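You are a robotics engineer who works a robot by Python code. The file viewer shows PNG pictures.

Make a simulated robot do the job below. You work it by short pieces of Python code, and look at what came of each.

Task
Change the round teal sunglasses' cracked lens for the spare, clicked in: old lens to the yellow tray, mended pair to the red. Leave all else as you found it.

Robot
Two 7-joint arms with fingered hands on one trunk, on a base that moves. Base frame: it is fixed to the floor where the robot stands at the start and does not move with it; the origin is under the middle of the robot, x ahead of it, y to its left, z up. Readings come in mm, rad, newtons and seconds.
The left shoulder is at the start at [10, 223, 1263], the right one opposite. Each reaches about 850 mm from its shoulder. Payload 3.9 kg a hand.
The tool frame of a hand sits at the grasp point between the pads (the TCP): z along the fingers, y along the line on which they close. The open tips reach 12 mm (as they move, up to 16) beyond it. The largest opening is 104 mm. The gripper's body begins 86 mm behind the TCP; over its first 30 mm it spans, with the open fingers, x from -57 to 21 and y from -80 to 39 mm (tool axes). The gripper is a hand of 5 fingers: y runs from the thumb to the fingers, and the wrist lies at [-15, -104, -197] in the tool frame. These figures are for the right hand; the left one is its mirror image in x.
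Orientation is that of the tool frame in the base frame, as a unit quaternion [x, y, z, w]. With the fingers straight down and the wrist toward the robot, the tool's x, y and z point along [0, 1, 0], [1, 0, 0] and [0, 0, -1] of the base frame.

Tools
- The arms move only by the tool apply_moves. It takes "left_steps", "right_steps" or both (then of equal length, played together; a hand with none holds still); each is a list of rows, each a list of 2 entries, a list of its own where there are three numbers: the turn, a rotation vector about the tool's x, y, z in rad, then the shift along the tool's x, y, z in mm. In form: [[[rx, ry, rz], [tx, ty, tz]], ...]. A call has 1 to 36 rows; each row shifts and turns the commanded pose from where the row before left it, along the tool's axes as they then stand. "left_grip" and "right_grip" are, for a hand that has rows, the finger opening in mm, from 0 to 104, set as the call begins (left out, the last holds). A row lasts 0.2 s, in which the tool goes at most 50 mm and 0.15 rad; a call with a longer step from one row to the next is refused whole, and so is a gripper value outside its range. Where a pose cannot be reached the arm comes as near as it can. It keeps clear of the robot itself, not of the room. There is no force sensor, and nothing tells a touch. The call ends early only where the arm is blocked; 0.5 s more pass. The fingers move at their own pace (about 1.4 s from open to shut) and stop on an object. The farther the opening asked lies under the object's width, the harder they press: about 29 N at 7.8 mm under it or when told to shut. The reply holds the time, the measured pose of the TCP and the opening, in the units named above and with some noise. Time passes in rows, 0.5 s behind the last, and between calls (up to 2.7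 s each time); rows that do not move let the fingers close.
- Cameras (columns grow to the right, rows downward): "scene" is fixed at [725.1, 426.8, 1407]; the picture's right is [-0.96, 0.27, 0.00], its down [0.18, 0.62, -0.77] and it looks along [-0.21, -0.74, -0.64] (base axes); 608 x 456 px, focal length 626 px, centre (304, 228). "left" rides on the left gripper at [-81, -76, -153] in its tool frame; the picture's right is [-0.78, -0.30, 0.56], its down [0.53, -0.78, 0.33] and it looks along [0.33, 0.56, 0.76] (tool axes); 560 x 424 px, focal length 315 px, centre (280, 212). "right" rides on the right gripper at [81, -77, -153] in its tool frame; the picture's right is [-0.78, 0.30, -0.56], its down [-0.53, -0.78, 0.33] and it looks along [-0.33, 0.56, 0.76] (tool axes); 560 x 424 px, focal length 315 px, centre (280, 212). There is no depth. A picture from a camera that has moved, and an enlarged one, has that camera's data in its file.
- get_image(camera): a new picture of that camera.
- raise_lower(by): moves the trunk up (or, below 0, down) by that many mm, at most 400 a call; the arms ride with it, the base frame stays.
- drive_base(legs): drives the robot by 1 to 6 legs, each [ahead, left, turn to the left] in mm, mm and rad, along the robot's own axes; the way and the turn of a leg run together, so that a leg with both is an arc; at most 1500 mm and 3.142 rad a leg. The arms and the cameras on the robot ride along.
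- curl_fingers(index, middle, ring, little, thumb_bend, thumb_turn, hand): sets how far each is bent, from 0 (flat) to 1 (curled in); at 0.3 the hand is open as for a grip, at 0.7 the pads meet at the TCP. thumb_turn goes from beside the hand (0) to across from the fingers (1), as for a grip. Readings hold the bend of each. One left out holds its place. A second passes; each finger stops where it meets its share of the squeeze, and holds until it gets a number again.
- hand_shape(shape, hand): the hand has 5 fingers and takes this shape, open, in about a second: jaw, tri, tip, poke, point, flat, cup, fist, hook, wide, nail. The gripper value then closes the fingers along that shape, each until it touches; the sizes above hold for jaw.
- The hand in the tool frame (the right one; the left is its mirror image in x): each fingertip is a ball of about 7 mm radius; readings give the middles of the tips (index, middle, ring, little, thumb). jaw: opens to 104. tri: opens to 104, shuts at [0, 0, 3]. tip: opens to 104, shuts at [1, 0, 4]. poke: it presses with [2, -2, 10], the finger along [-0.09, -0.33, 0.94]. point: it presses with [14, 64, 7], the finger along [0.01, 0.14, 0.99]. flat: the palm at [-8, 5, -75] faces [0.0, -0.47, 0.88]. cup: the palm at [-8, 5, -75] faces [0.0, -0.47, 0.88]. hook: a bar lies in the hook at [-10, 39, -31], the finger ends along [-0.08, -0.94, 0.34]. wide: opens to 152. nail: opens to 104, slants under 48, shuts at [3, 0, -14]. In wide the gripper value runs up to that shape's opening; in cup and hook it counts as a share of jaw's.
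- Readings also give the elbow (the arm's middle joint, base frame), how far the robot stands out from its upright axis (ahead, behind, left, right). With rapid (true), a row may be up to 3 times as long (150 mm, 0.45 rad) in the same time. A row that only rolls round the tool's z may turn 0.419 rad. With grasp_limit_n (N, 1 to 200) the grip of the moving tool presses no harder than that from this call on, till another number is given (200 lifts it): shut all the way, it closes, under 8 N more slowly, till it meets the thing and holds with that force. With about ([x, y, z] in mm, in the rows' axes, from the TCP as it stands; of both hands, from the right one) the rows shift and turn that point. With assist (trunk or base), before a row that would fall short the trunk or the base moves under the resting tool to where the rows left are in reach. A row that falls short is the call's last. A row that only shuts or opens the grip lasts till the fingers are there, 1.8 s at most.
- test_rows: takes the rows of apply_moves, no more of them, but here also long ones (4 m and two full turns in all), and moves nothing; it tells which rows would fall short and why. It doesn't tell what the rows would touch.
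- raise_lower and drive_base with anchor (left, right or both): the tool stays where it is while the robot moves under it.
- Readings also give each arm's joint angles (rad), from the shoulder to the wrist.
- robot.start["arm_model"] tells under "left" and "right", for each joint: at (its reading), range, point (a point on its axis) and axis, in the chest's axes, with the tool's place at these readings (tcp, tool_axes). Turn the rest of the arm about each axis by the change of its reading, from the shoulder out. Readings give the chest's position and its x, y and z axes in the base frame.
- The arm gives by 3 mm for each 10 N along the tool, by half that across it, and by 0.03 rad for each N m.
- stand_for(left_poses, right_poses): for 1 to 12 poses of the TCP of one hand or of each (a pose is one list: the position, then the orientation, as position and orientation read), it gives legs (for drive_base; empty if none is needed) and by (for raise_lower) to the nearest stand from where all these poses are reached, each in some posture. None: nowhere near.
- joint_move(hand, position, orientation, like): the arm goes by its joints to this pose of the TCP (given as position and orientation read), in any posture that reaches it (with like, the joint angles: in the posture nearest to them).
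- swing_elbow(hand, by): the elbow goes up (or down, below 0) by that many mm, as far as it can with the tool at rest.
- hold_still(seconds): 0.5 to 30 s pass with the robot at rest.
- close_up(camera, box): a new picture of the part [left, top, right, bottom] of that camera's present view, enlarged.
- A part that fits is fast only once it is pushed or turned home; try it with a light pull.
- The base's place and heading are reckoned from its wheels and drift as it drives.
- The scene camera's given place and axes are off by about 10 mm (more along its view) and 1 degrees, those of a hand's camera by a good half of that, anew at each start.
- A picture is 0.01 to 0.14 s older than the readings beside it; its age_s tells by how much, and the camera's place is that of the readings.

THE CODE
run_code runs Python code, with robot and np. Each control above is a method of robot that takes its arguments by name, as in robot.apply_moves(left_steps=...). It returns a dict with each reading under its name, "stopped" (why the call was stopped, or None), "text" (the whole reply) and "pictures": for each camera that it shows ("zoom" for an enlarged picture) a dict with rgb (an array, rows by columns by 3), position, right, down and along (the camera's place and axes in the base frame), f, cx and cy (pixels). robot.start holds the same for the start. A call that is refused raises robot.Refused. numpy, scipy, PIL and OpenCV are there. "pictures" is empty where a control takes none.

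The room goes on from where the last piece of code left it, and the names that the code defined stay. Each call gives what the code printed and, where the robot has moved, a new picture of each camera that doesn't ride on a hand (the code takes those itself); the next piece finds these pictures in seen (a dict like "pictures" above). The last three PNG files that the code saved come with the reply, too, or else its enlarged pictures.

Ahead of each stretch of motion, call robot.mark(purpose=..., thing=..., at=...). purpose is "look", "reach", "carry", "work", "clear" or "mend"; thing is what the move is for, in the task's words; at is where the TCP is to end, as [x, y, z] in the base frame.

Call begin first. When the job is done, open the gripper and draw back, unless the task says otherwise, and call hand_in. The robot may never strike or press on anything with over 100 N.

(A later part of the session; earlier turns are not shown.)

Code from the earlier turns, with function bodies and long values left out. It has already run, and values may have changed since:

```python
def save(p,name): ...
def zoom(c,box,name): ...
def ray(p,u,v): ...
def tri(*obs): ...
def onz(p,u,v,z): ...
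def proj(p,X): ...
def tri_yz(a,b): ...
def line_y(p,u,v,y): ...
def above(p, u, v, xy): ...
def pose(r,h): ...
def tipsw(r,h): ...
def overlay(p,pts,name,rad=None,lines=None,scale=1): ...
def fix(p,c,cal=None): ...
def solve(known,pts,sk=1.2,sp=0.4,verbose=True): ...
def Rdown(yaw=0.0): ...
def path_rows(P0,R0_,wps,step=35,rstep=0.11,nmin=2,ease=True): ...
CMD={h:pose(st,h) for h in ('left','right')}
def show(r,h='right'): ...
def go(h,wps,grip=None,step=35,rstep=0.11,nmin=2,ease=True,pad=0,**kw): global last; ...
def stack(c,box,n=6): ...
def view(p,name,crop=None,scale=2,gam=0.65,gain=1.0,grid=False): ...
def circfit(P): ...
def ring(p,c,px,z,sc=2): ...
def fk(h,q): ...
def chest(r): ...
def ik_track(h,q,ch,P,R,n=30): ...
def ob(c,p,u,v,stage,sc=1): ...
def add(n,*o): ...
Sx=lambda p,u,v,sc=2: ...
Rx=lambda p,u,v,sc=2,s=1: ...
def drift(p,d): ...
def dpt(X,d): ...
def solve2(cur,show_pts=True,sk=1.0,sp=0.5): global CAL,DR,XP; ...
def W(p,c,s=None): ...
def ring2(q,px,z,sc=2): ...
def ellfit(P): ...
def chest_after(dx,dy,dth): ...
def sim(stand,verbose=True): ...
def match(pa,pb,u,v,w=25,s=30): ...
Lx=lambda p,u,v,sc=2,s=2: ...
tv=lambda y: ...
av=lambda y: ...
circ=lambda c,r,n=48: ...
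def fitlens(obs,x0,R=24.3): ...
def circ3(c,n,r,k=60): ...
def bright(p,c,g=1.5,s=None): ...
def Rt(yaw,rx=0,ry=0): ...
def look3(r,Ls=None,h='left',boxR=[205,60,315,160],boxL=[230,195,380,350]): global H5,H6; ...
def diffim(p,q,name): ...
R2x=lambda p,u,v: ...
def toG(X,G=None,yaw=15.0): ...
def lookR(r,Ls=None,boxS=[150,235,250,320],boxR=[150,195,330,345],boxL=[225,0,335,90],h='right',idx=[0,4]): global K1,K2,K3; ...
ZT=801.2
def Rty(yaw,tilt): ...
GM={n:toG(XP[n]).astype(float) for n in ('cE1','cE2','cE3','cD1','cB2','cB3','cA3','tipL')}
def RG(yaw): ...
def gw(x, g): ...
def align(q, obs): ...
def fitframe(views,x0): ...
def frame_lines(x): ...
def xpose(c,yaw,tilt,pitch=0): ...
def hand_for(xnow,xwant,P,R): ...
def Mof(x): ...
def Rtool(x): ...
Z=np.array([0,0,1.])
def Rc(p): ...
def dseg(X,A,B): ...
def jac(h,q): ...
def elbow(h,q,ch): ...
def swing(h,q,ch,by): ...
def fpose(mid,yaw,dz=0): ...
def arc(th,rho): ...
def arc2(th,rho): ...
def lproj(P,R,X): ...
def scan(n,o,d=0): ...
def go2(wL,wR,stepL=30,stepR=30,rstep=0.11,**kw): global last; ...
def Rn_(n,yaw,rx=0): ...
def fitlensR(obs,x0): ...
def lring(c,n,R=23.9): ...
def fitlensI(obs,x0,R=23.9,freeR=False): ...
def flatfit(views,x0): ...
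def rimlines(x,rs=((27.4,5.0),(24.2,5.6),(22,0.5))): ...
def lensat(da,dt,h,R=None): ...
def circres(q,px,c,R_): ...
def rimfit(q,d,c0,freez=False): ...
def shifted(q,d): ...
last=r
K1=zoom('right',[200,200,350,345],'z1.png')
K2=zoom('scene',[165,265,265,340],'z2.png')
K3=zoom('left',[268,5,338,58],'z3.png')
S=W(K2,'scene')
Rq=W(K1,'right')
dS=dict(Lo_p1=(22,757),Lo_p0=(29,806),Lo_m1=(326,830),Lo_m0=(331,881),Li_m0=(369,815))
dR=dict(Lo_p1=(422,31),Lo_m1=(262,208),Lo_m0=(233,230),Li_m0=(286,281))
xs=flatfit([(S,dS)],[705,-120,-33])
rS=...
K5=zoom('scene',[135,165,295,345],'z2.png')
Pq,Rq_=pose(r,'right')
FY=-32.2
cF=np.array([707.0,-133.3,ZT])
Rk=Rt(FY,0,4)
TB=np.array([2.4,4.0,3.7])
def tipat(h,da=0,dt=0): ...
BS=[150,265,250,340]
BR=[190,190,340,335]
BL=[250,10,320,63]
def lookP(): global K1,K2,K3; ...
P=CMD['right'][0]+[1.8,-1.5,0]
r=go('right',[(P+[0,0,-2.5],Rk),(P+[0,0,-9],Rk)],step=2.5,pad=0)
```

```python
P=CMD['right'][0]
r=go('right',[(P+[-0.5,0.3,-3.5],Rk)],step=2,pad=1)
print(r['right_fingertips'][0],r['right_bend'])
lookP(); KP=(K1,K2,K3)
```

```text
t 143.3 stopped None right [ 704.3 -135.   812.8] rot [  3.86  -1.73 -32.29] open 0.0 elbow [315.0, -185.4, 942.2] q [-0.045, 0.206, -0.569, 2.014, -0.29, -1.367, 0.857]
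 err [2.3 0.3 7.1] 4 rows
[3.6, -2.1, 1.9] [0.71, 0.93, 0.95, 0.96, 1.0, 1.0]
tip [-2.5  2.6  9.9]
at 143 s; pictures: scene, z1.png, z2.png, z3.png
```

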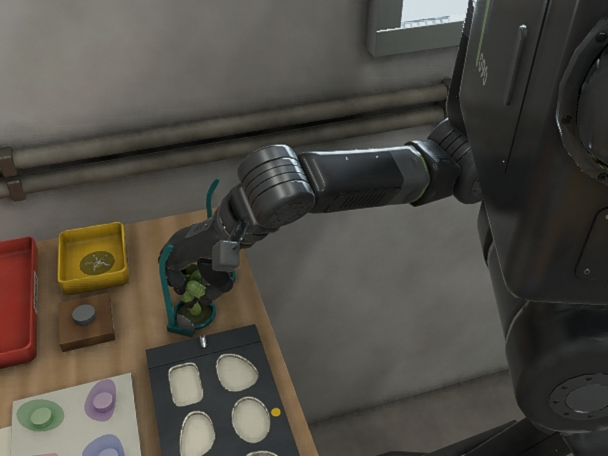

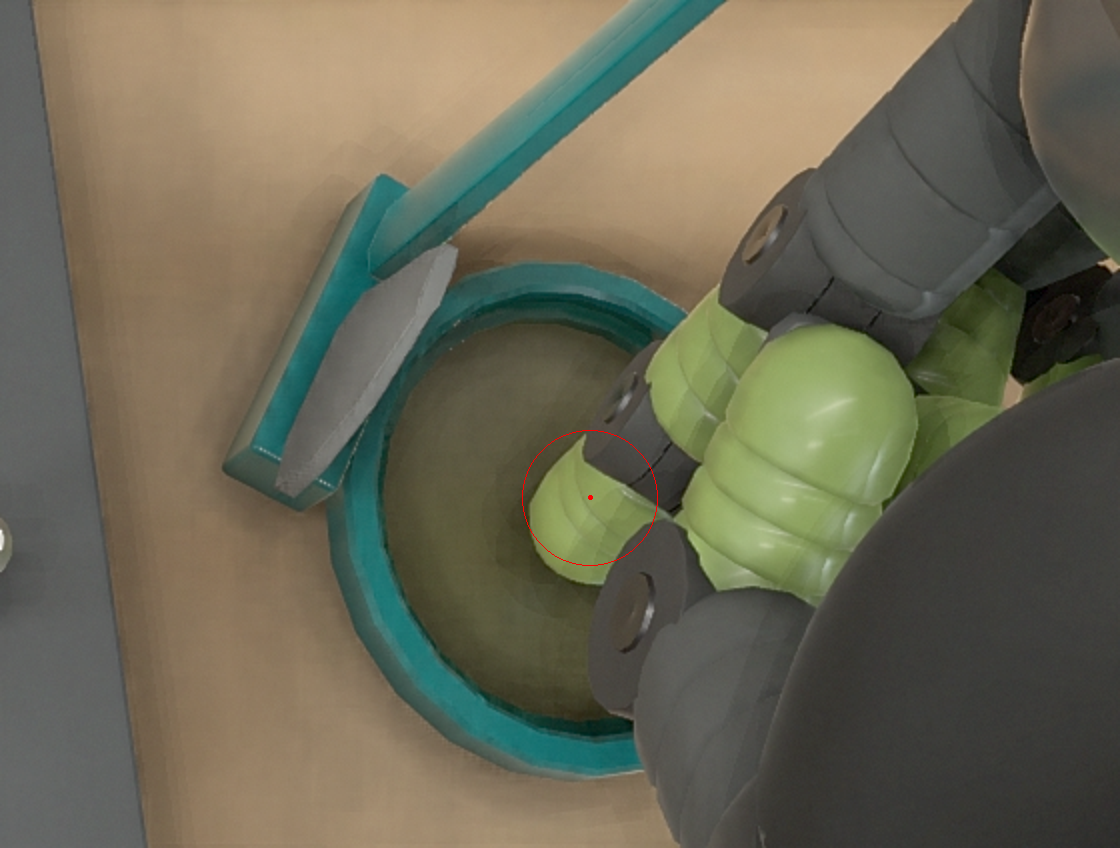

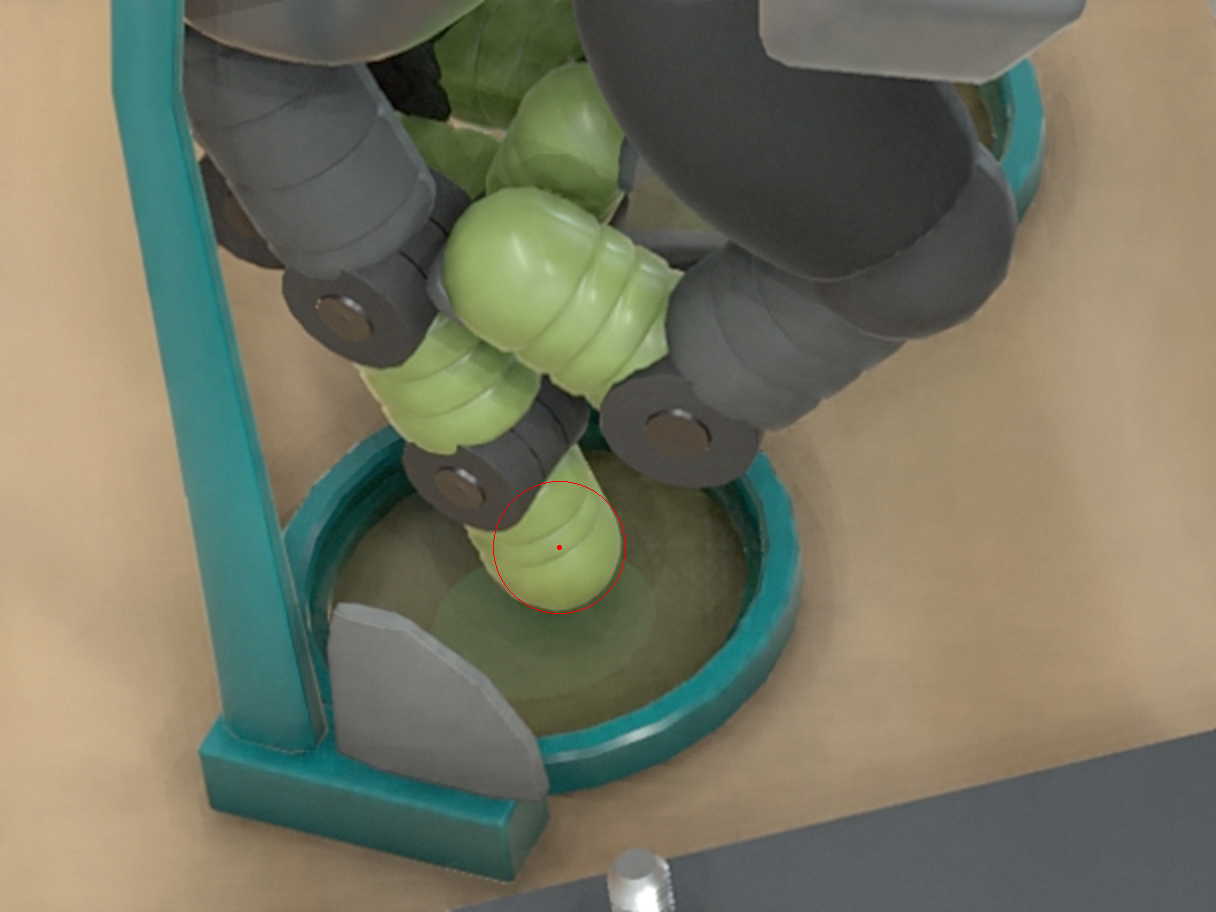

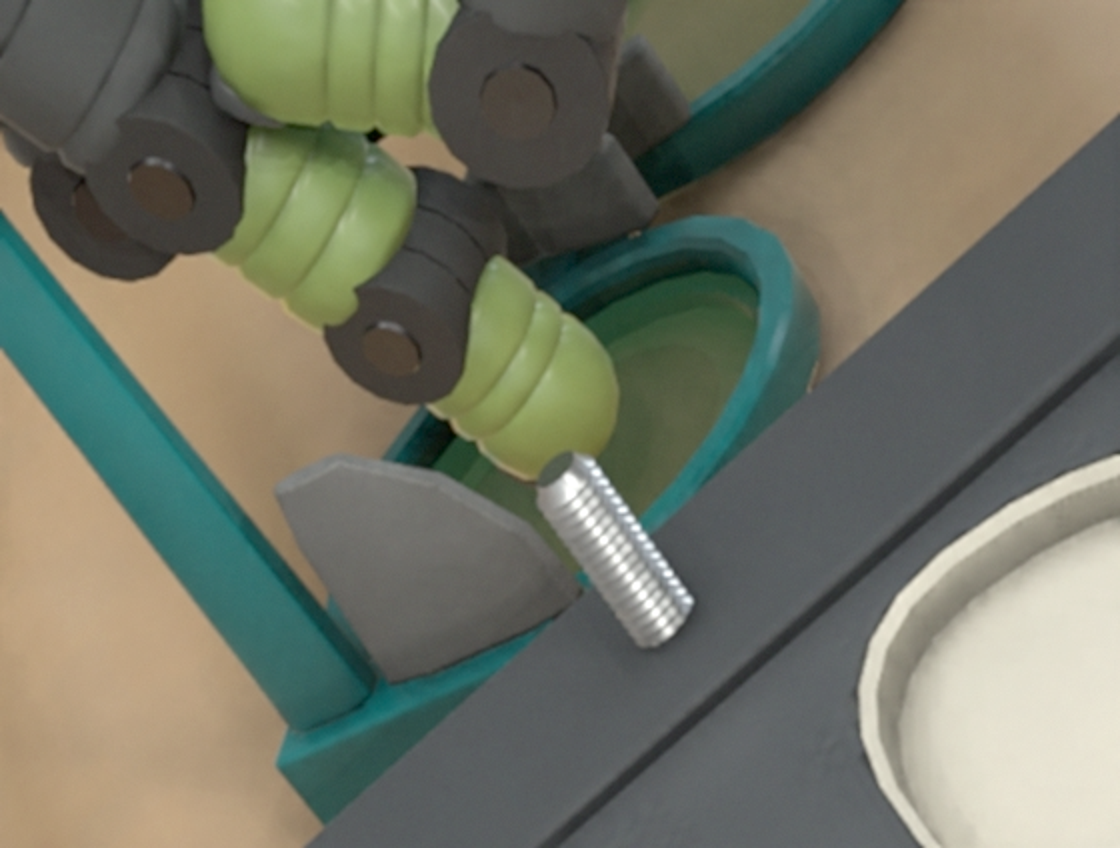

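```python
robot.mark(purpose='clear',thing='spare lens',at=[690,-160,865])
P=CMD['right'][0]
Rg=Rt(FY,0,0)
Pup=cF-31*av(FY)+8*tv(FY)+[0,0,62]
r=go('right',[(P+[0,0,16],Rk),(P-10*av(FY)+[0,0,38],Rk),(Pup,Rg)],step=12)
K1=zoom('right',[130,200,340,360],'z1.png'); K2=zoom('scene',[150,250,270,340],'z2.png'); K3=zoom('left',[255,0,335,60],'z3.png')
view(K1,'z1.png',gam=0.7,gain=1.4); view(K2,'z2.png',gam=0.7,gain=1.5); view(K3,'z3.png',gam=0.7,gain=1.4)
```

```text
t 145.3 stopped None right [ 699.7 -161.4  863.4] rot [  0.16  -0.33 -32.1 ] open 0.0 elbow [333.9, -198.8, 941.0] q [0.017, 0.223, -0.529, 2.145, -0.248, -1.571, 0.745]
 err [2.4 2.4 0.2] 8 rows
at 145 s; pictures: scene, z1.png, z2.png, z3.png
```

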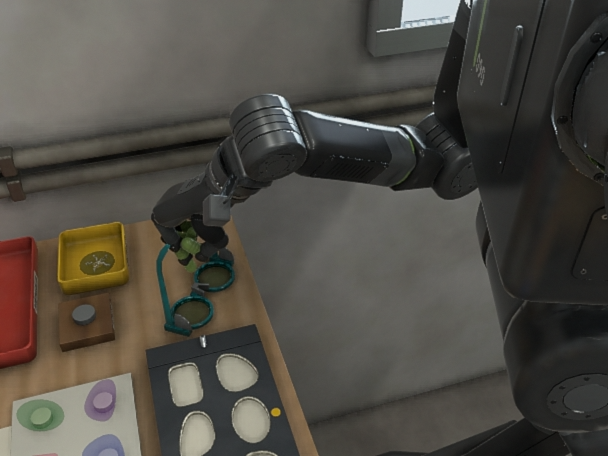

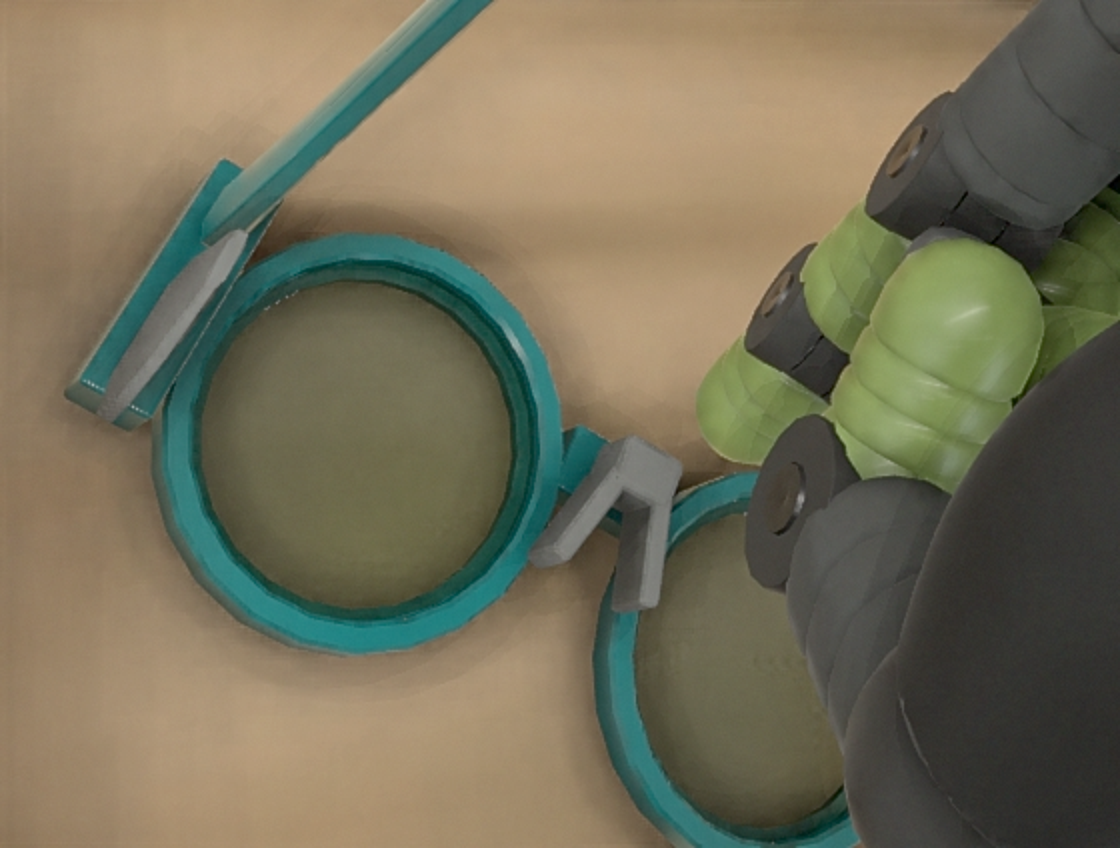

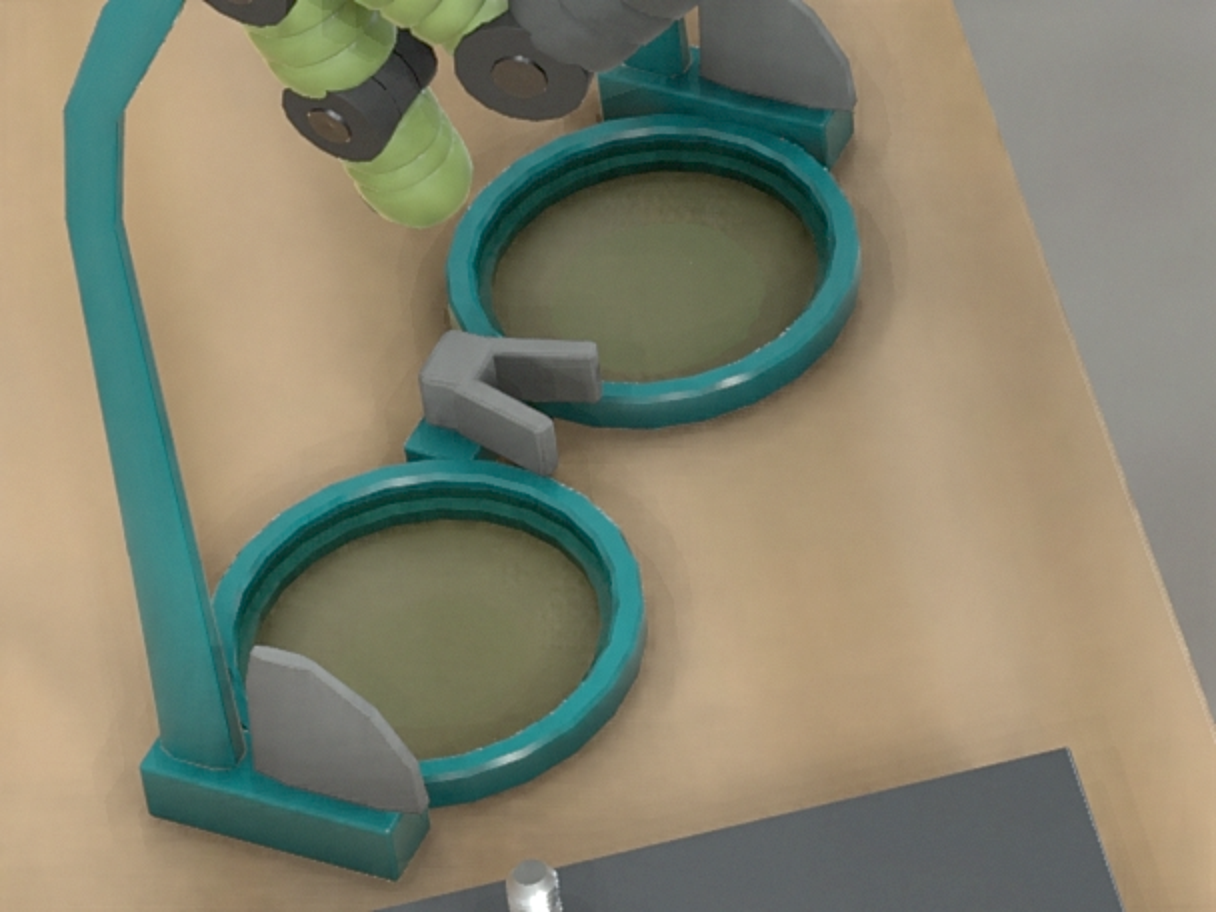

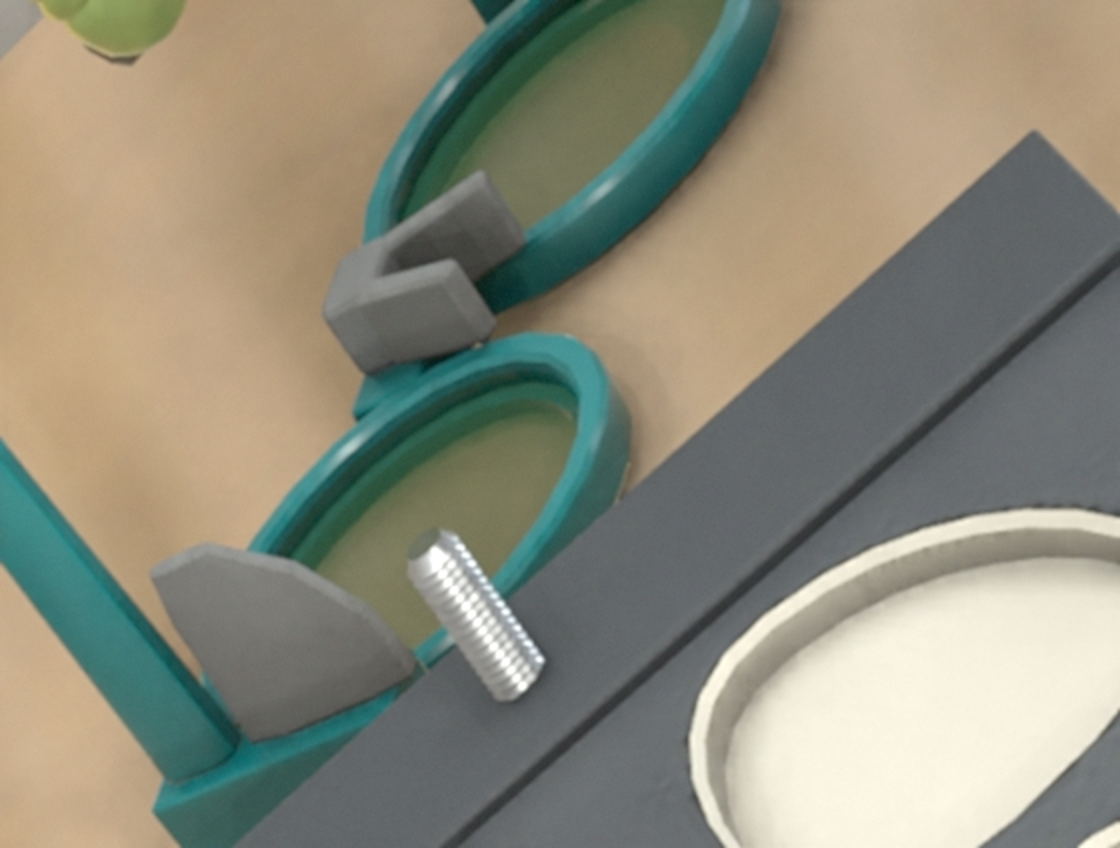

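```python
S=W(K2,'scene'); Rq=W(K1,'right')
dS=dict(Lo_p1=(142,768),Lo_p0=(149,813),Lo_m1=(393,835),Lo_m0=(397,879),Ri_p1=(599,76),Ri_m1=(829,121),ap_p=(419,374),ap_m=(447,332),br_p=(405,446))
dR=dict(Lo_p1=(224,158),Lo_m1=(82,380),Lo_m0=(65,394),Li_m0=(130,431),br_p=(578,426),ap_p=(633,436),ap_m=(682,465))
xs=flatfit([(S,dS)],[707,-133,-32]); xr=flatfit([(Rq,dR)],[707,-133,-32])
xf=xpose([707.3,-133.4,ZT],-32.2,0)
Rg=Rtool(xf); Pg=gw(xf,np.array([-34.8,9.5,15.0])); print(Pg)
robot.mark(purpose='reach',thing='mended pair (nose piece)',at=Pg.round(0).tolist())
r=robot.hand_shape(shape='tip',hand='right'); last=r
err=np.array([2.2,1.5,0])
r=go('right',[(Pg+[0,0,22]-err,Rg)],grip=34,step=10,pad=3)
Pq,Rq_=pose(r,'right'); print('in frame coords',(Mof(xf).T@(Pq-xf[:3])).round(1)); print(((tipsw(r,'right')-xf[:3])@Mof(xf)).round(1))
lookR(r,frame_lines(xf),boxS=[150,250,270,340],boxR=[170,190,380,350],boxL=[255,0,335,60])
```

```text
[ 710.1 -135.1  -34.1] [ 0.  -0.6  0.5 -0.1 -0.5 -0.7  0.1 -0.   0.1 -0.2 -0.8  0.9  0.2  0.3
  0.1  0.4  0.2  0.1]
[ 707.2 -135.4  -34.2] [ 0.1  0.  -0.2 -0.1 -0.2  0.2 -0.6 -0.2  0.8  0.1  0.4  0.  -0.  -0.2]
[ 696.79474067 -167.9098468   816.2       ]
t 148.2 stopped None right [ 695.5 -166.6  838.6] rot [ -0.49   0.   -32.1 ] open 35.0 elbow [325.2, -201.3, 943.9] q [-0.016, 0.243, -0.524, 2.094, -0.253, -1.496, 0.764]
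 err [0.9 2.8 0.4] 7 rows
in frame coords [-34.4   7.7  37.4]
[[-33.3  31.   33.8]
 [-43.2   4.   83.5]
 [-59.2   0.6  92.6]
 [-71.5  -0.7  99.2]
 [-34.2 -17.1  33.4]]
at 148 s; pictures: scene, z1.png, z2.png, z3.png
```

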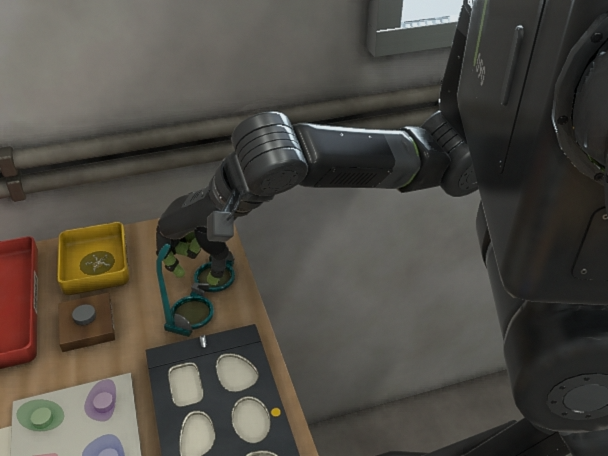

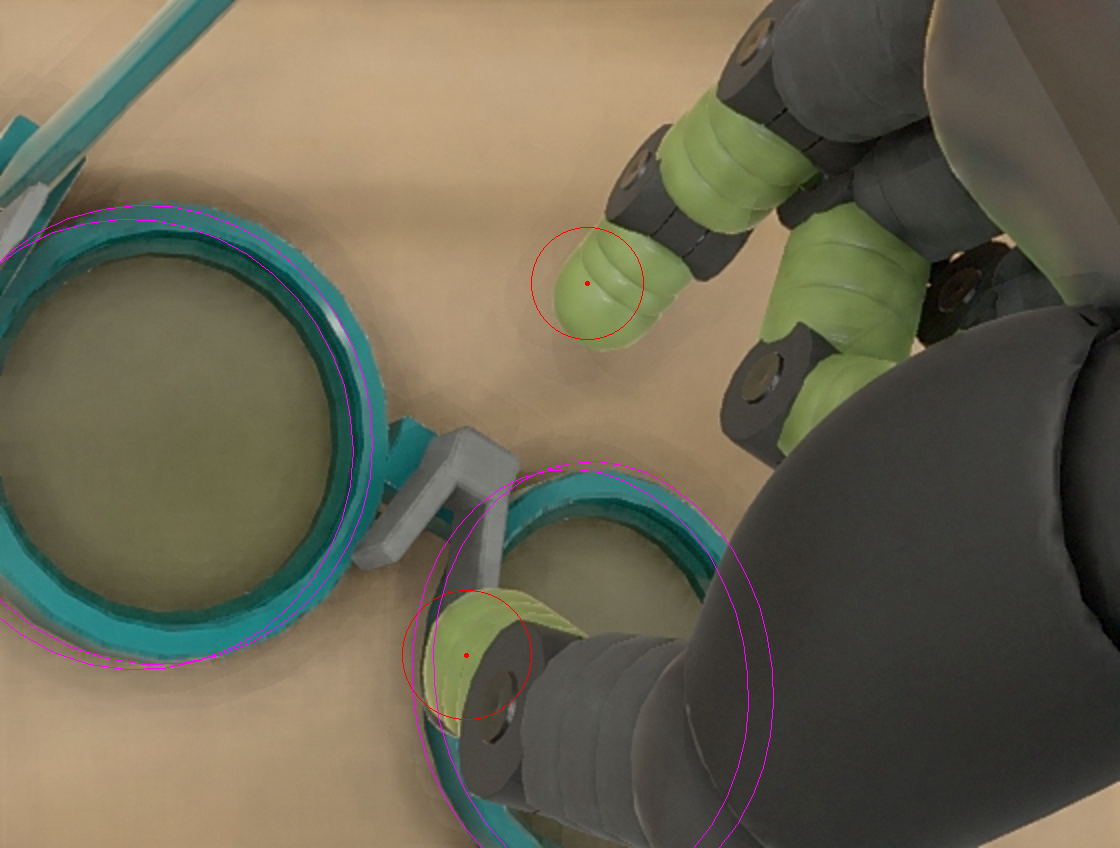

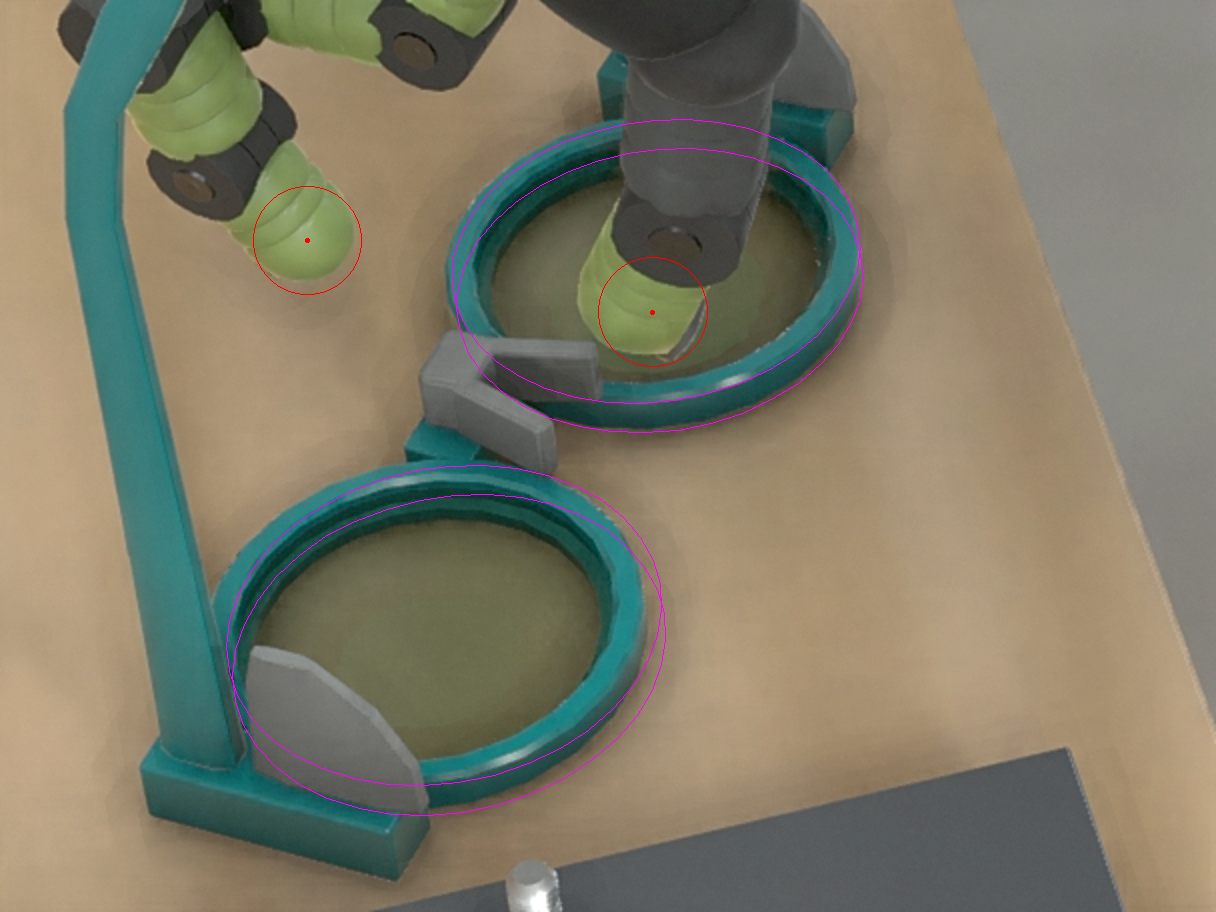

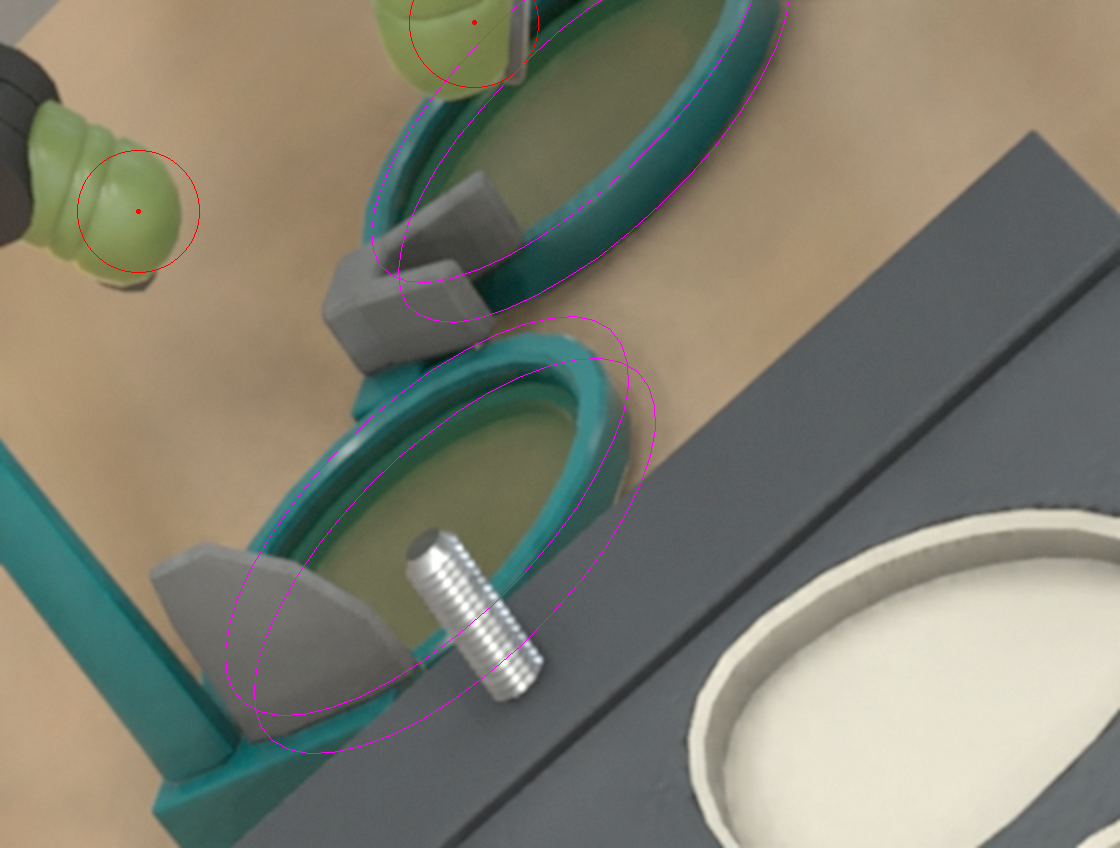

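```python
S=W(K2,'scene'); Rq=W(K1,'right')
t2=lambda a,b: tri((S,a[0]/2,a[1]/2),(Rq,b[0]/2,b[1]/2))
I=t2((302,232),(606,298)); Th=t2((638,298),(488,652)); A1=t2((419,374),(466,426)); A2=t2((447,332),(519,459)); print(I,Th,A1,A2)
FY=-34.1; Mg=np.c_[av(FY),tv(FY),Z]; Ap=(A1[0]+A2[0])/2
i_=Mg.T@(I[0]-Ap)+[-34.8,14.2,15]; th_=Mg.T@(Th[0]-Ap)+[-34.8,14.2,15]; print('index',i_.round(1),'thumb',th_.round(1))
mid=(i_+th_)/2; want=np.array([-34.8,8.6,11.8]); d=Mg@(want-mid); print('move',(want-mid).round(1))
Rg=Rt(FY); Pg=CMD['right'][0]+d
r=go('right',[(Pg,Rg)],step=8,pad=1)
lookR(r,None,boxS=[150,250,270,340],boxR=[200,200,350,345],boxL=[255,0,335,60])
```

```text
(array([ 715.9, -185.7,  829. ]), [0.6, 0.6]) (array([ 675.3, -156.3,  834.4]), [0.7, 0.7]) (array([ 703.9, -171.7,  813. ]), [0.9, 0.9]) (array([ 699.2, -179.8,  811.7]), [0.9, 0.9])
index [-35.   31.7  31.6] thumb [-33.4 -18.4  37. ]
move [ -0.6   2.  -22.5]
t 149.5 stopped None right [ 698.3 -170.   815.7] rot [ -0.33   0.   -33.79] open 34.4 elbow [318.8, -195.7, 942.3] q [-0.035, 0.232, -0.524, 2.025, -0.286, -1.428, 0.806]
 err [2.4 1.  0. ] 5 rows
at 149 s; pictures: scene, z1.png, z2.png, z3.png
```

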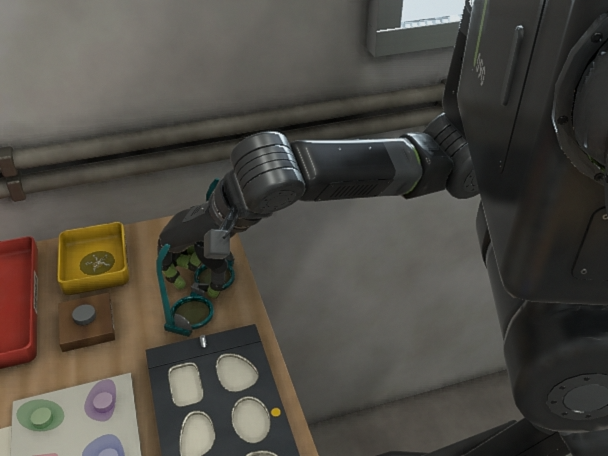

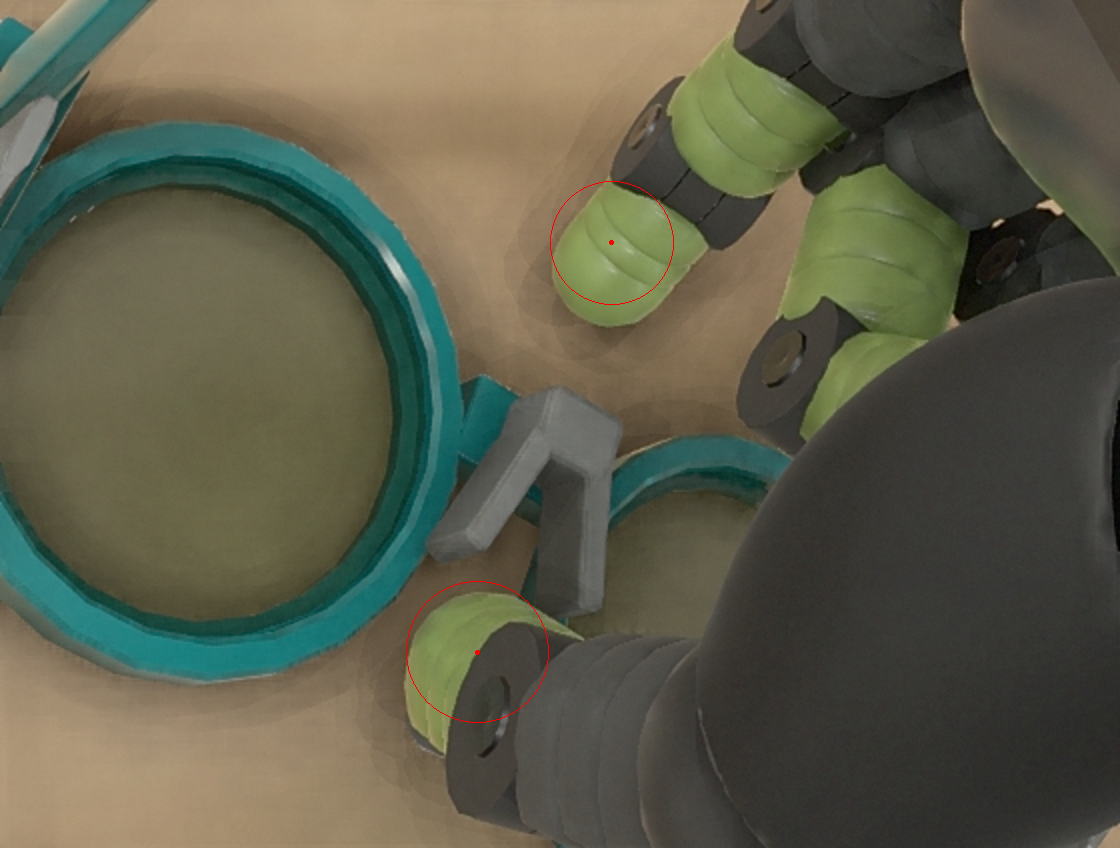

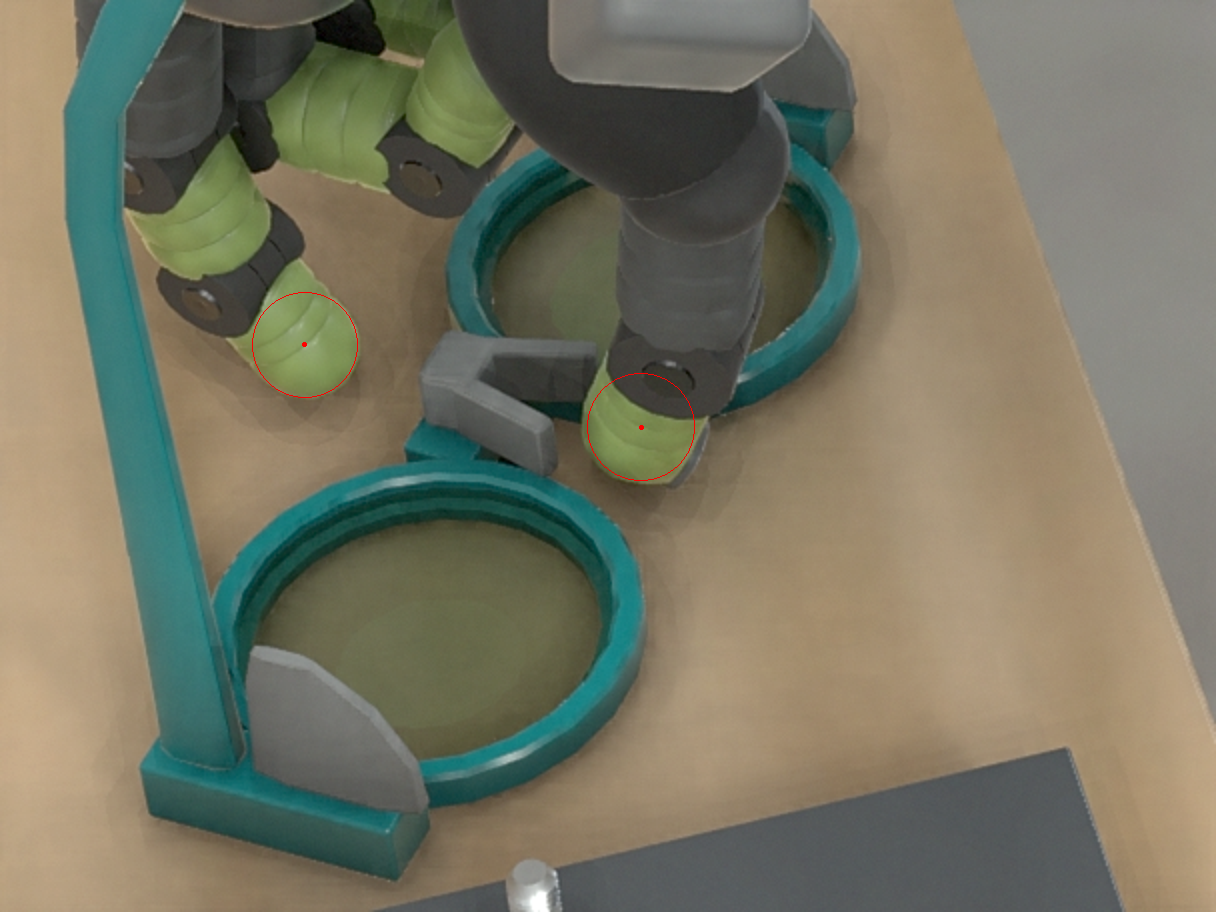

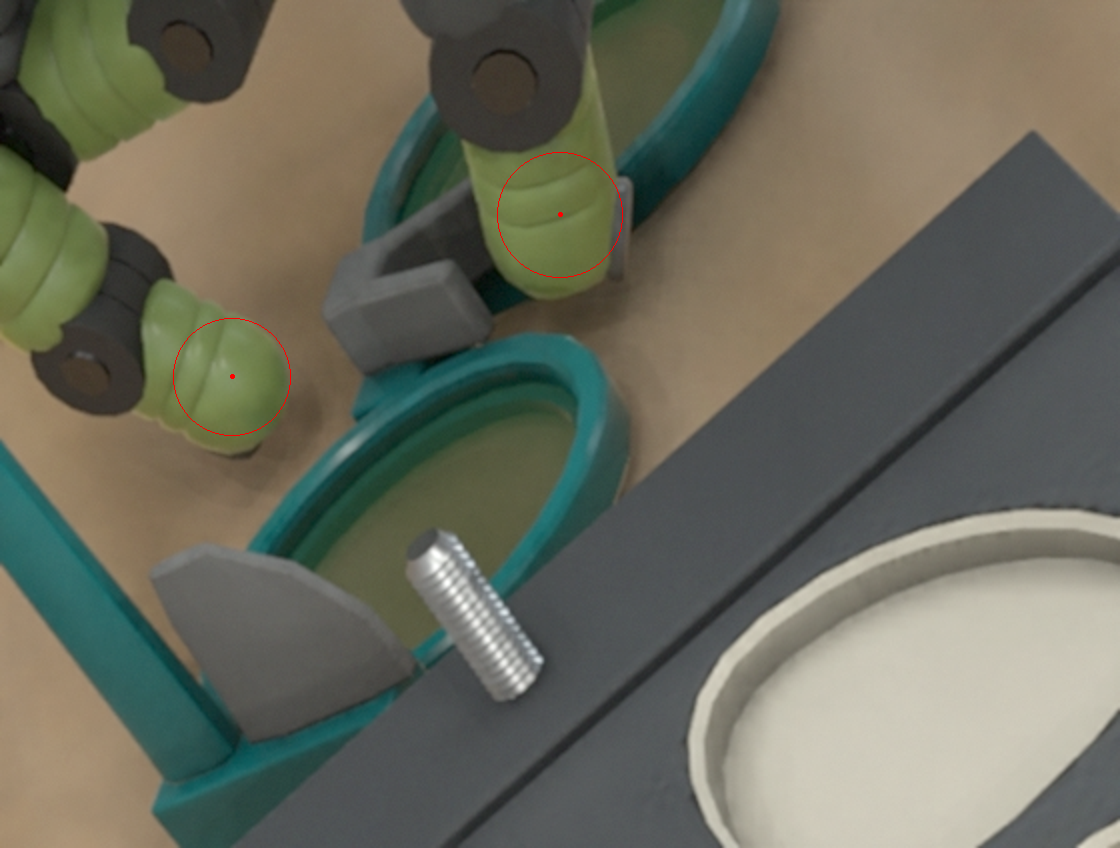

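```python
r=go('right',[(CMD['right'][0]-0.8*tv(FY)+[0,0,0.3],Rg)],grip=11,nmin=1,pad=5,grasp_limit_n=6)
print(r['right_fingertips'])
lookR(r,None,boxS=[150,250,270,340],boxR=[200,200,350,345],boxL=[255,0,335,60])
```

```text
t 151.8 stopped None right [ 697.4 -168.8  814.5] rot [ -0.33   0.   -33.79] open 12.6 elbow [318.8, -195.7, 942.3] q [-0.037, 0.234, -0.524, 2.028, -0.284, -1.429, 0.806]
 err [ 2.2  1.8 -1.5] 6 rows
[[0.5, 11.6, 3.2], [-9.3, -2.5, -50.9], [-24.7, -6.0, -59.2], [-36.2, -7.6, -65.4], [0.1, -11.8, 1.7]]
at 152 s; pictures: scene, z1.png, z2.png, z3.png
```

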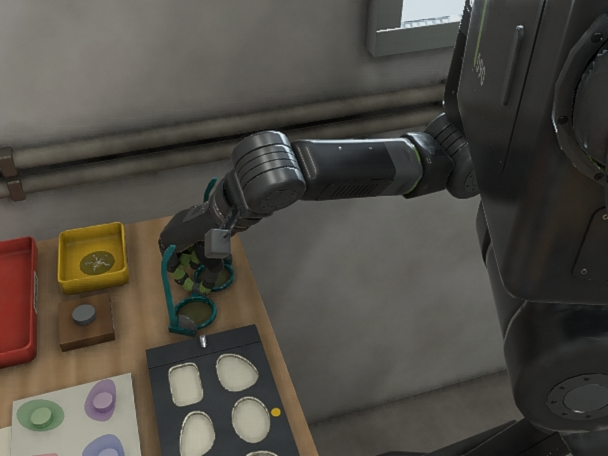

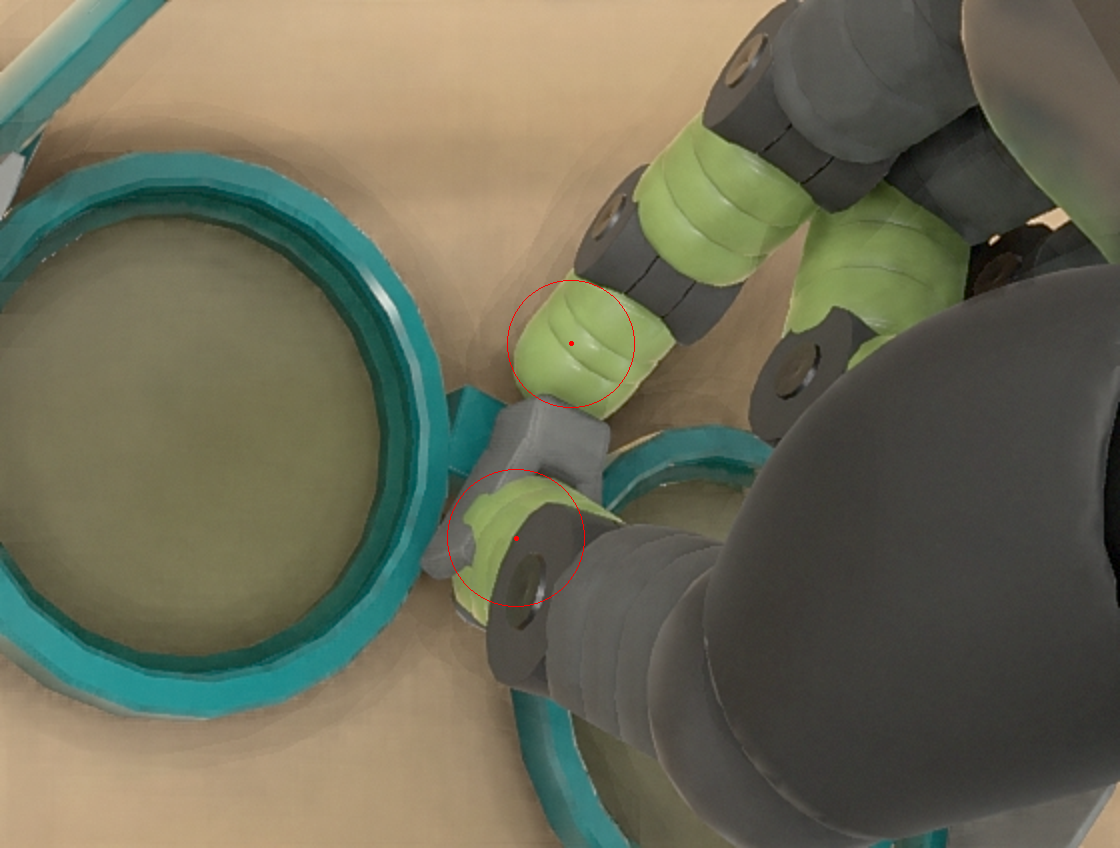

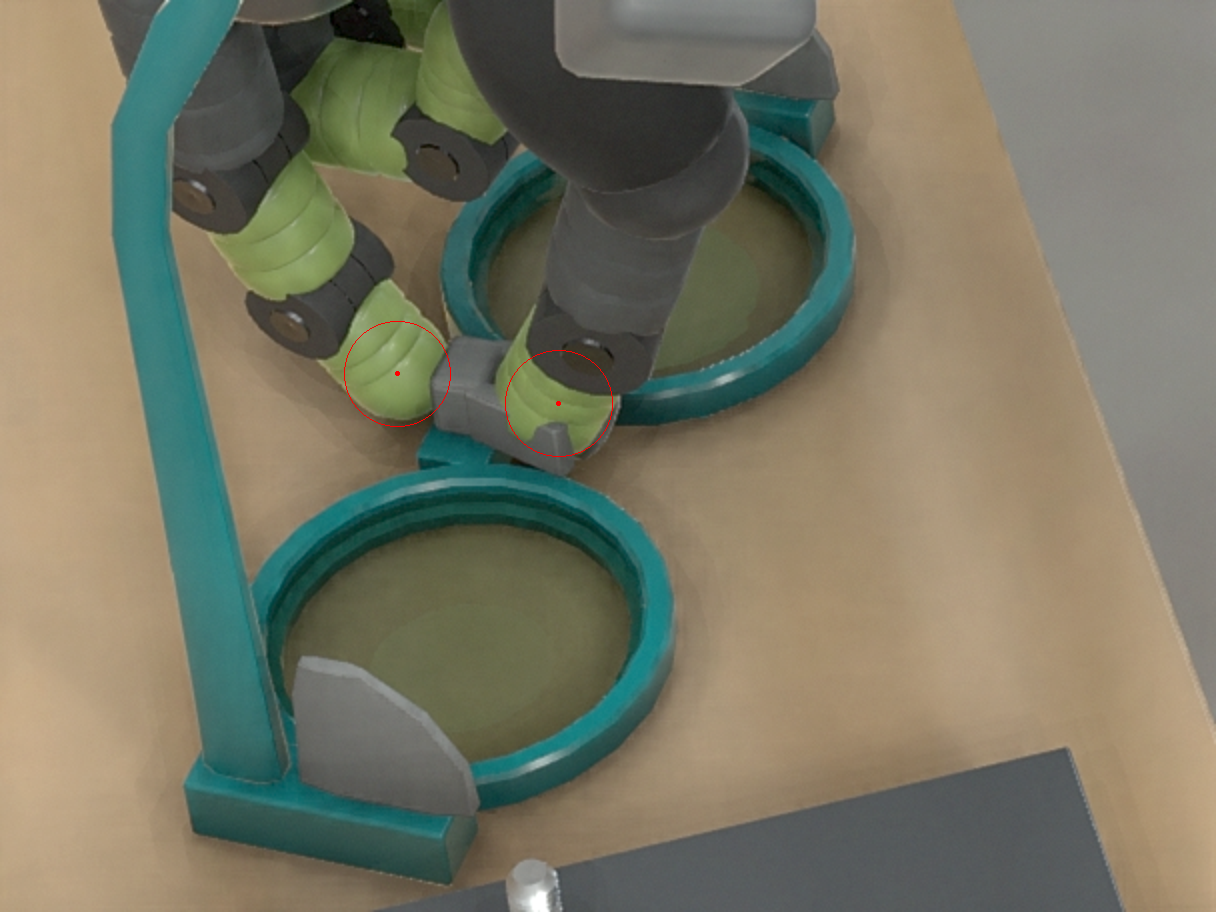

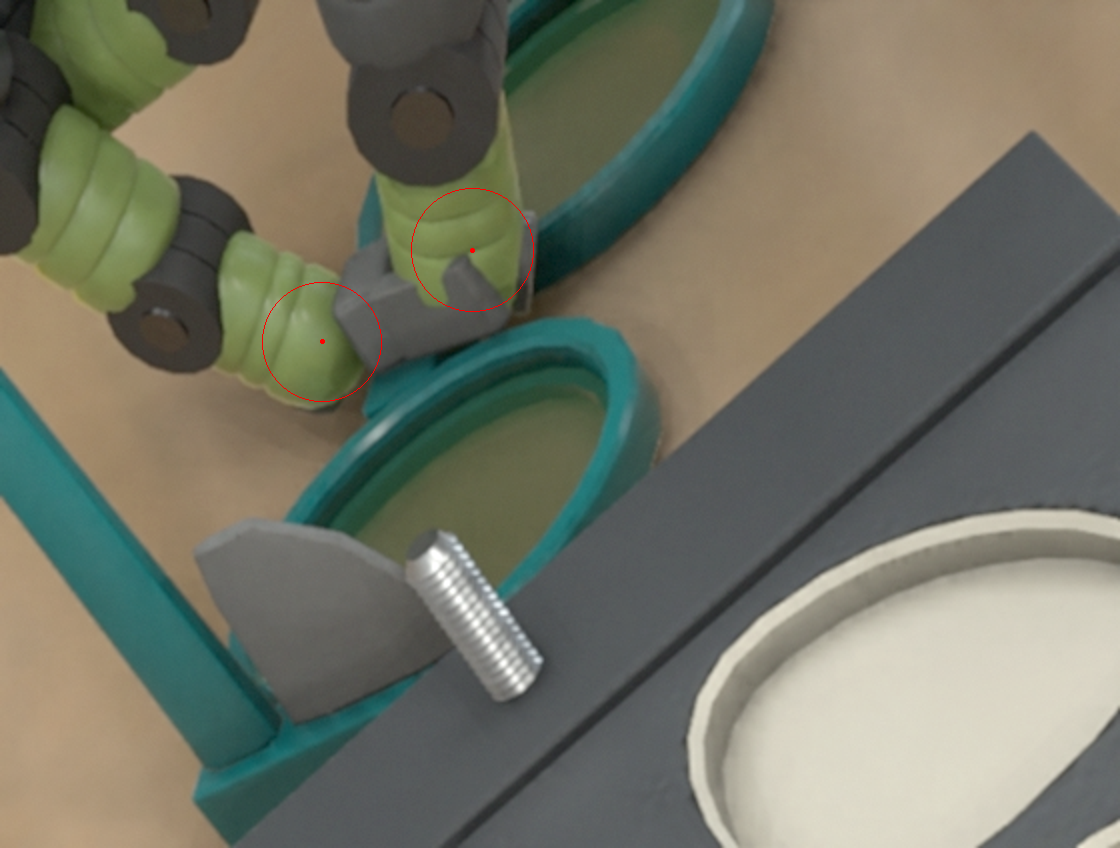

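```python
robot.mark(purpose='carry',thing='mended pair to the red tray',at=[965,-212,818])
P=CMD['right'][0]
r=go('right',[(P+[0,0,14],Rg),(P+[14,-4,50],Rg)],step=11)
print(r['right_fingertips'])
K2=zoom('scene',[125,215,255,325],'z2.png'); view(K2,'z2.png',gam=0.7,gain=1.4)
K3=zoom('left',[230,0,320,68],'z3.png'); view(K3,'z3.png',gam=0.7,gain=1.3)
K1=zoom('right',[150,170,380,345],'z1.png'); view(K1,'z1.png',gam=0.7,gain=1.3)
ch=chest(last); q=last['right_joint angles']
for w in [(np.array([830,-190,872.]),Rt(-22)),(np.array([965,-212,862.]),Rt(-10)),(np.array([965,-212,818.]),Rt(-10))]:
    q,e,el,wr=ik_track('right',q,ch,*w,16); print(w[0].round(1),round(e,1),q.round(2),el.round(),wr.round())
```

```text
t 153.8 stopped None right [ 711.4 -172.7  865.6] rot [ -0.33   0.   -33.79] open 8.7 elbow [348.0, -197.8, 941.8] q [0.058, 0.209, -0.508, 2.107, -0.243, -1.588, 0.744]
 err [ 2.2  1.9 -0.4] 7 rows
[[1.1, 11.7, 4.2], [-9.0, -3.6, -47.3], [-26.0, -7.2, -56.2], [-36.0, -8.6, -61.9], [0.7, -13.8, 3.5]]
[ 830. -190.  872.] 0.0 [ 0.38  0.16 -0.48  1.73 -0.01 -1.42  0.54] [ 447. -217.  968.] [ 728. -165. 1069.]
[ 965. -212.  862.] 0.0 [ 0.76  0.05 -0.49  1.02  0.22 -1.07  0.25] [ 557. -216. 1039.] [ 860. -209. 1059.]
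[ 965. -212.  818.] 0.0 [ 0.75  0.03 -0.5   0.89  0.21 -0.93  0.24] [ 557. -208. 1036.] [ 860. -209. 1015.]
at 154 s; pictures: scene, z2.png, z3.png, z1.png
```

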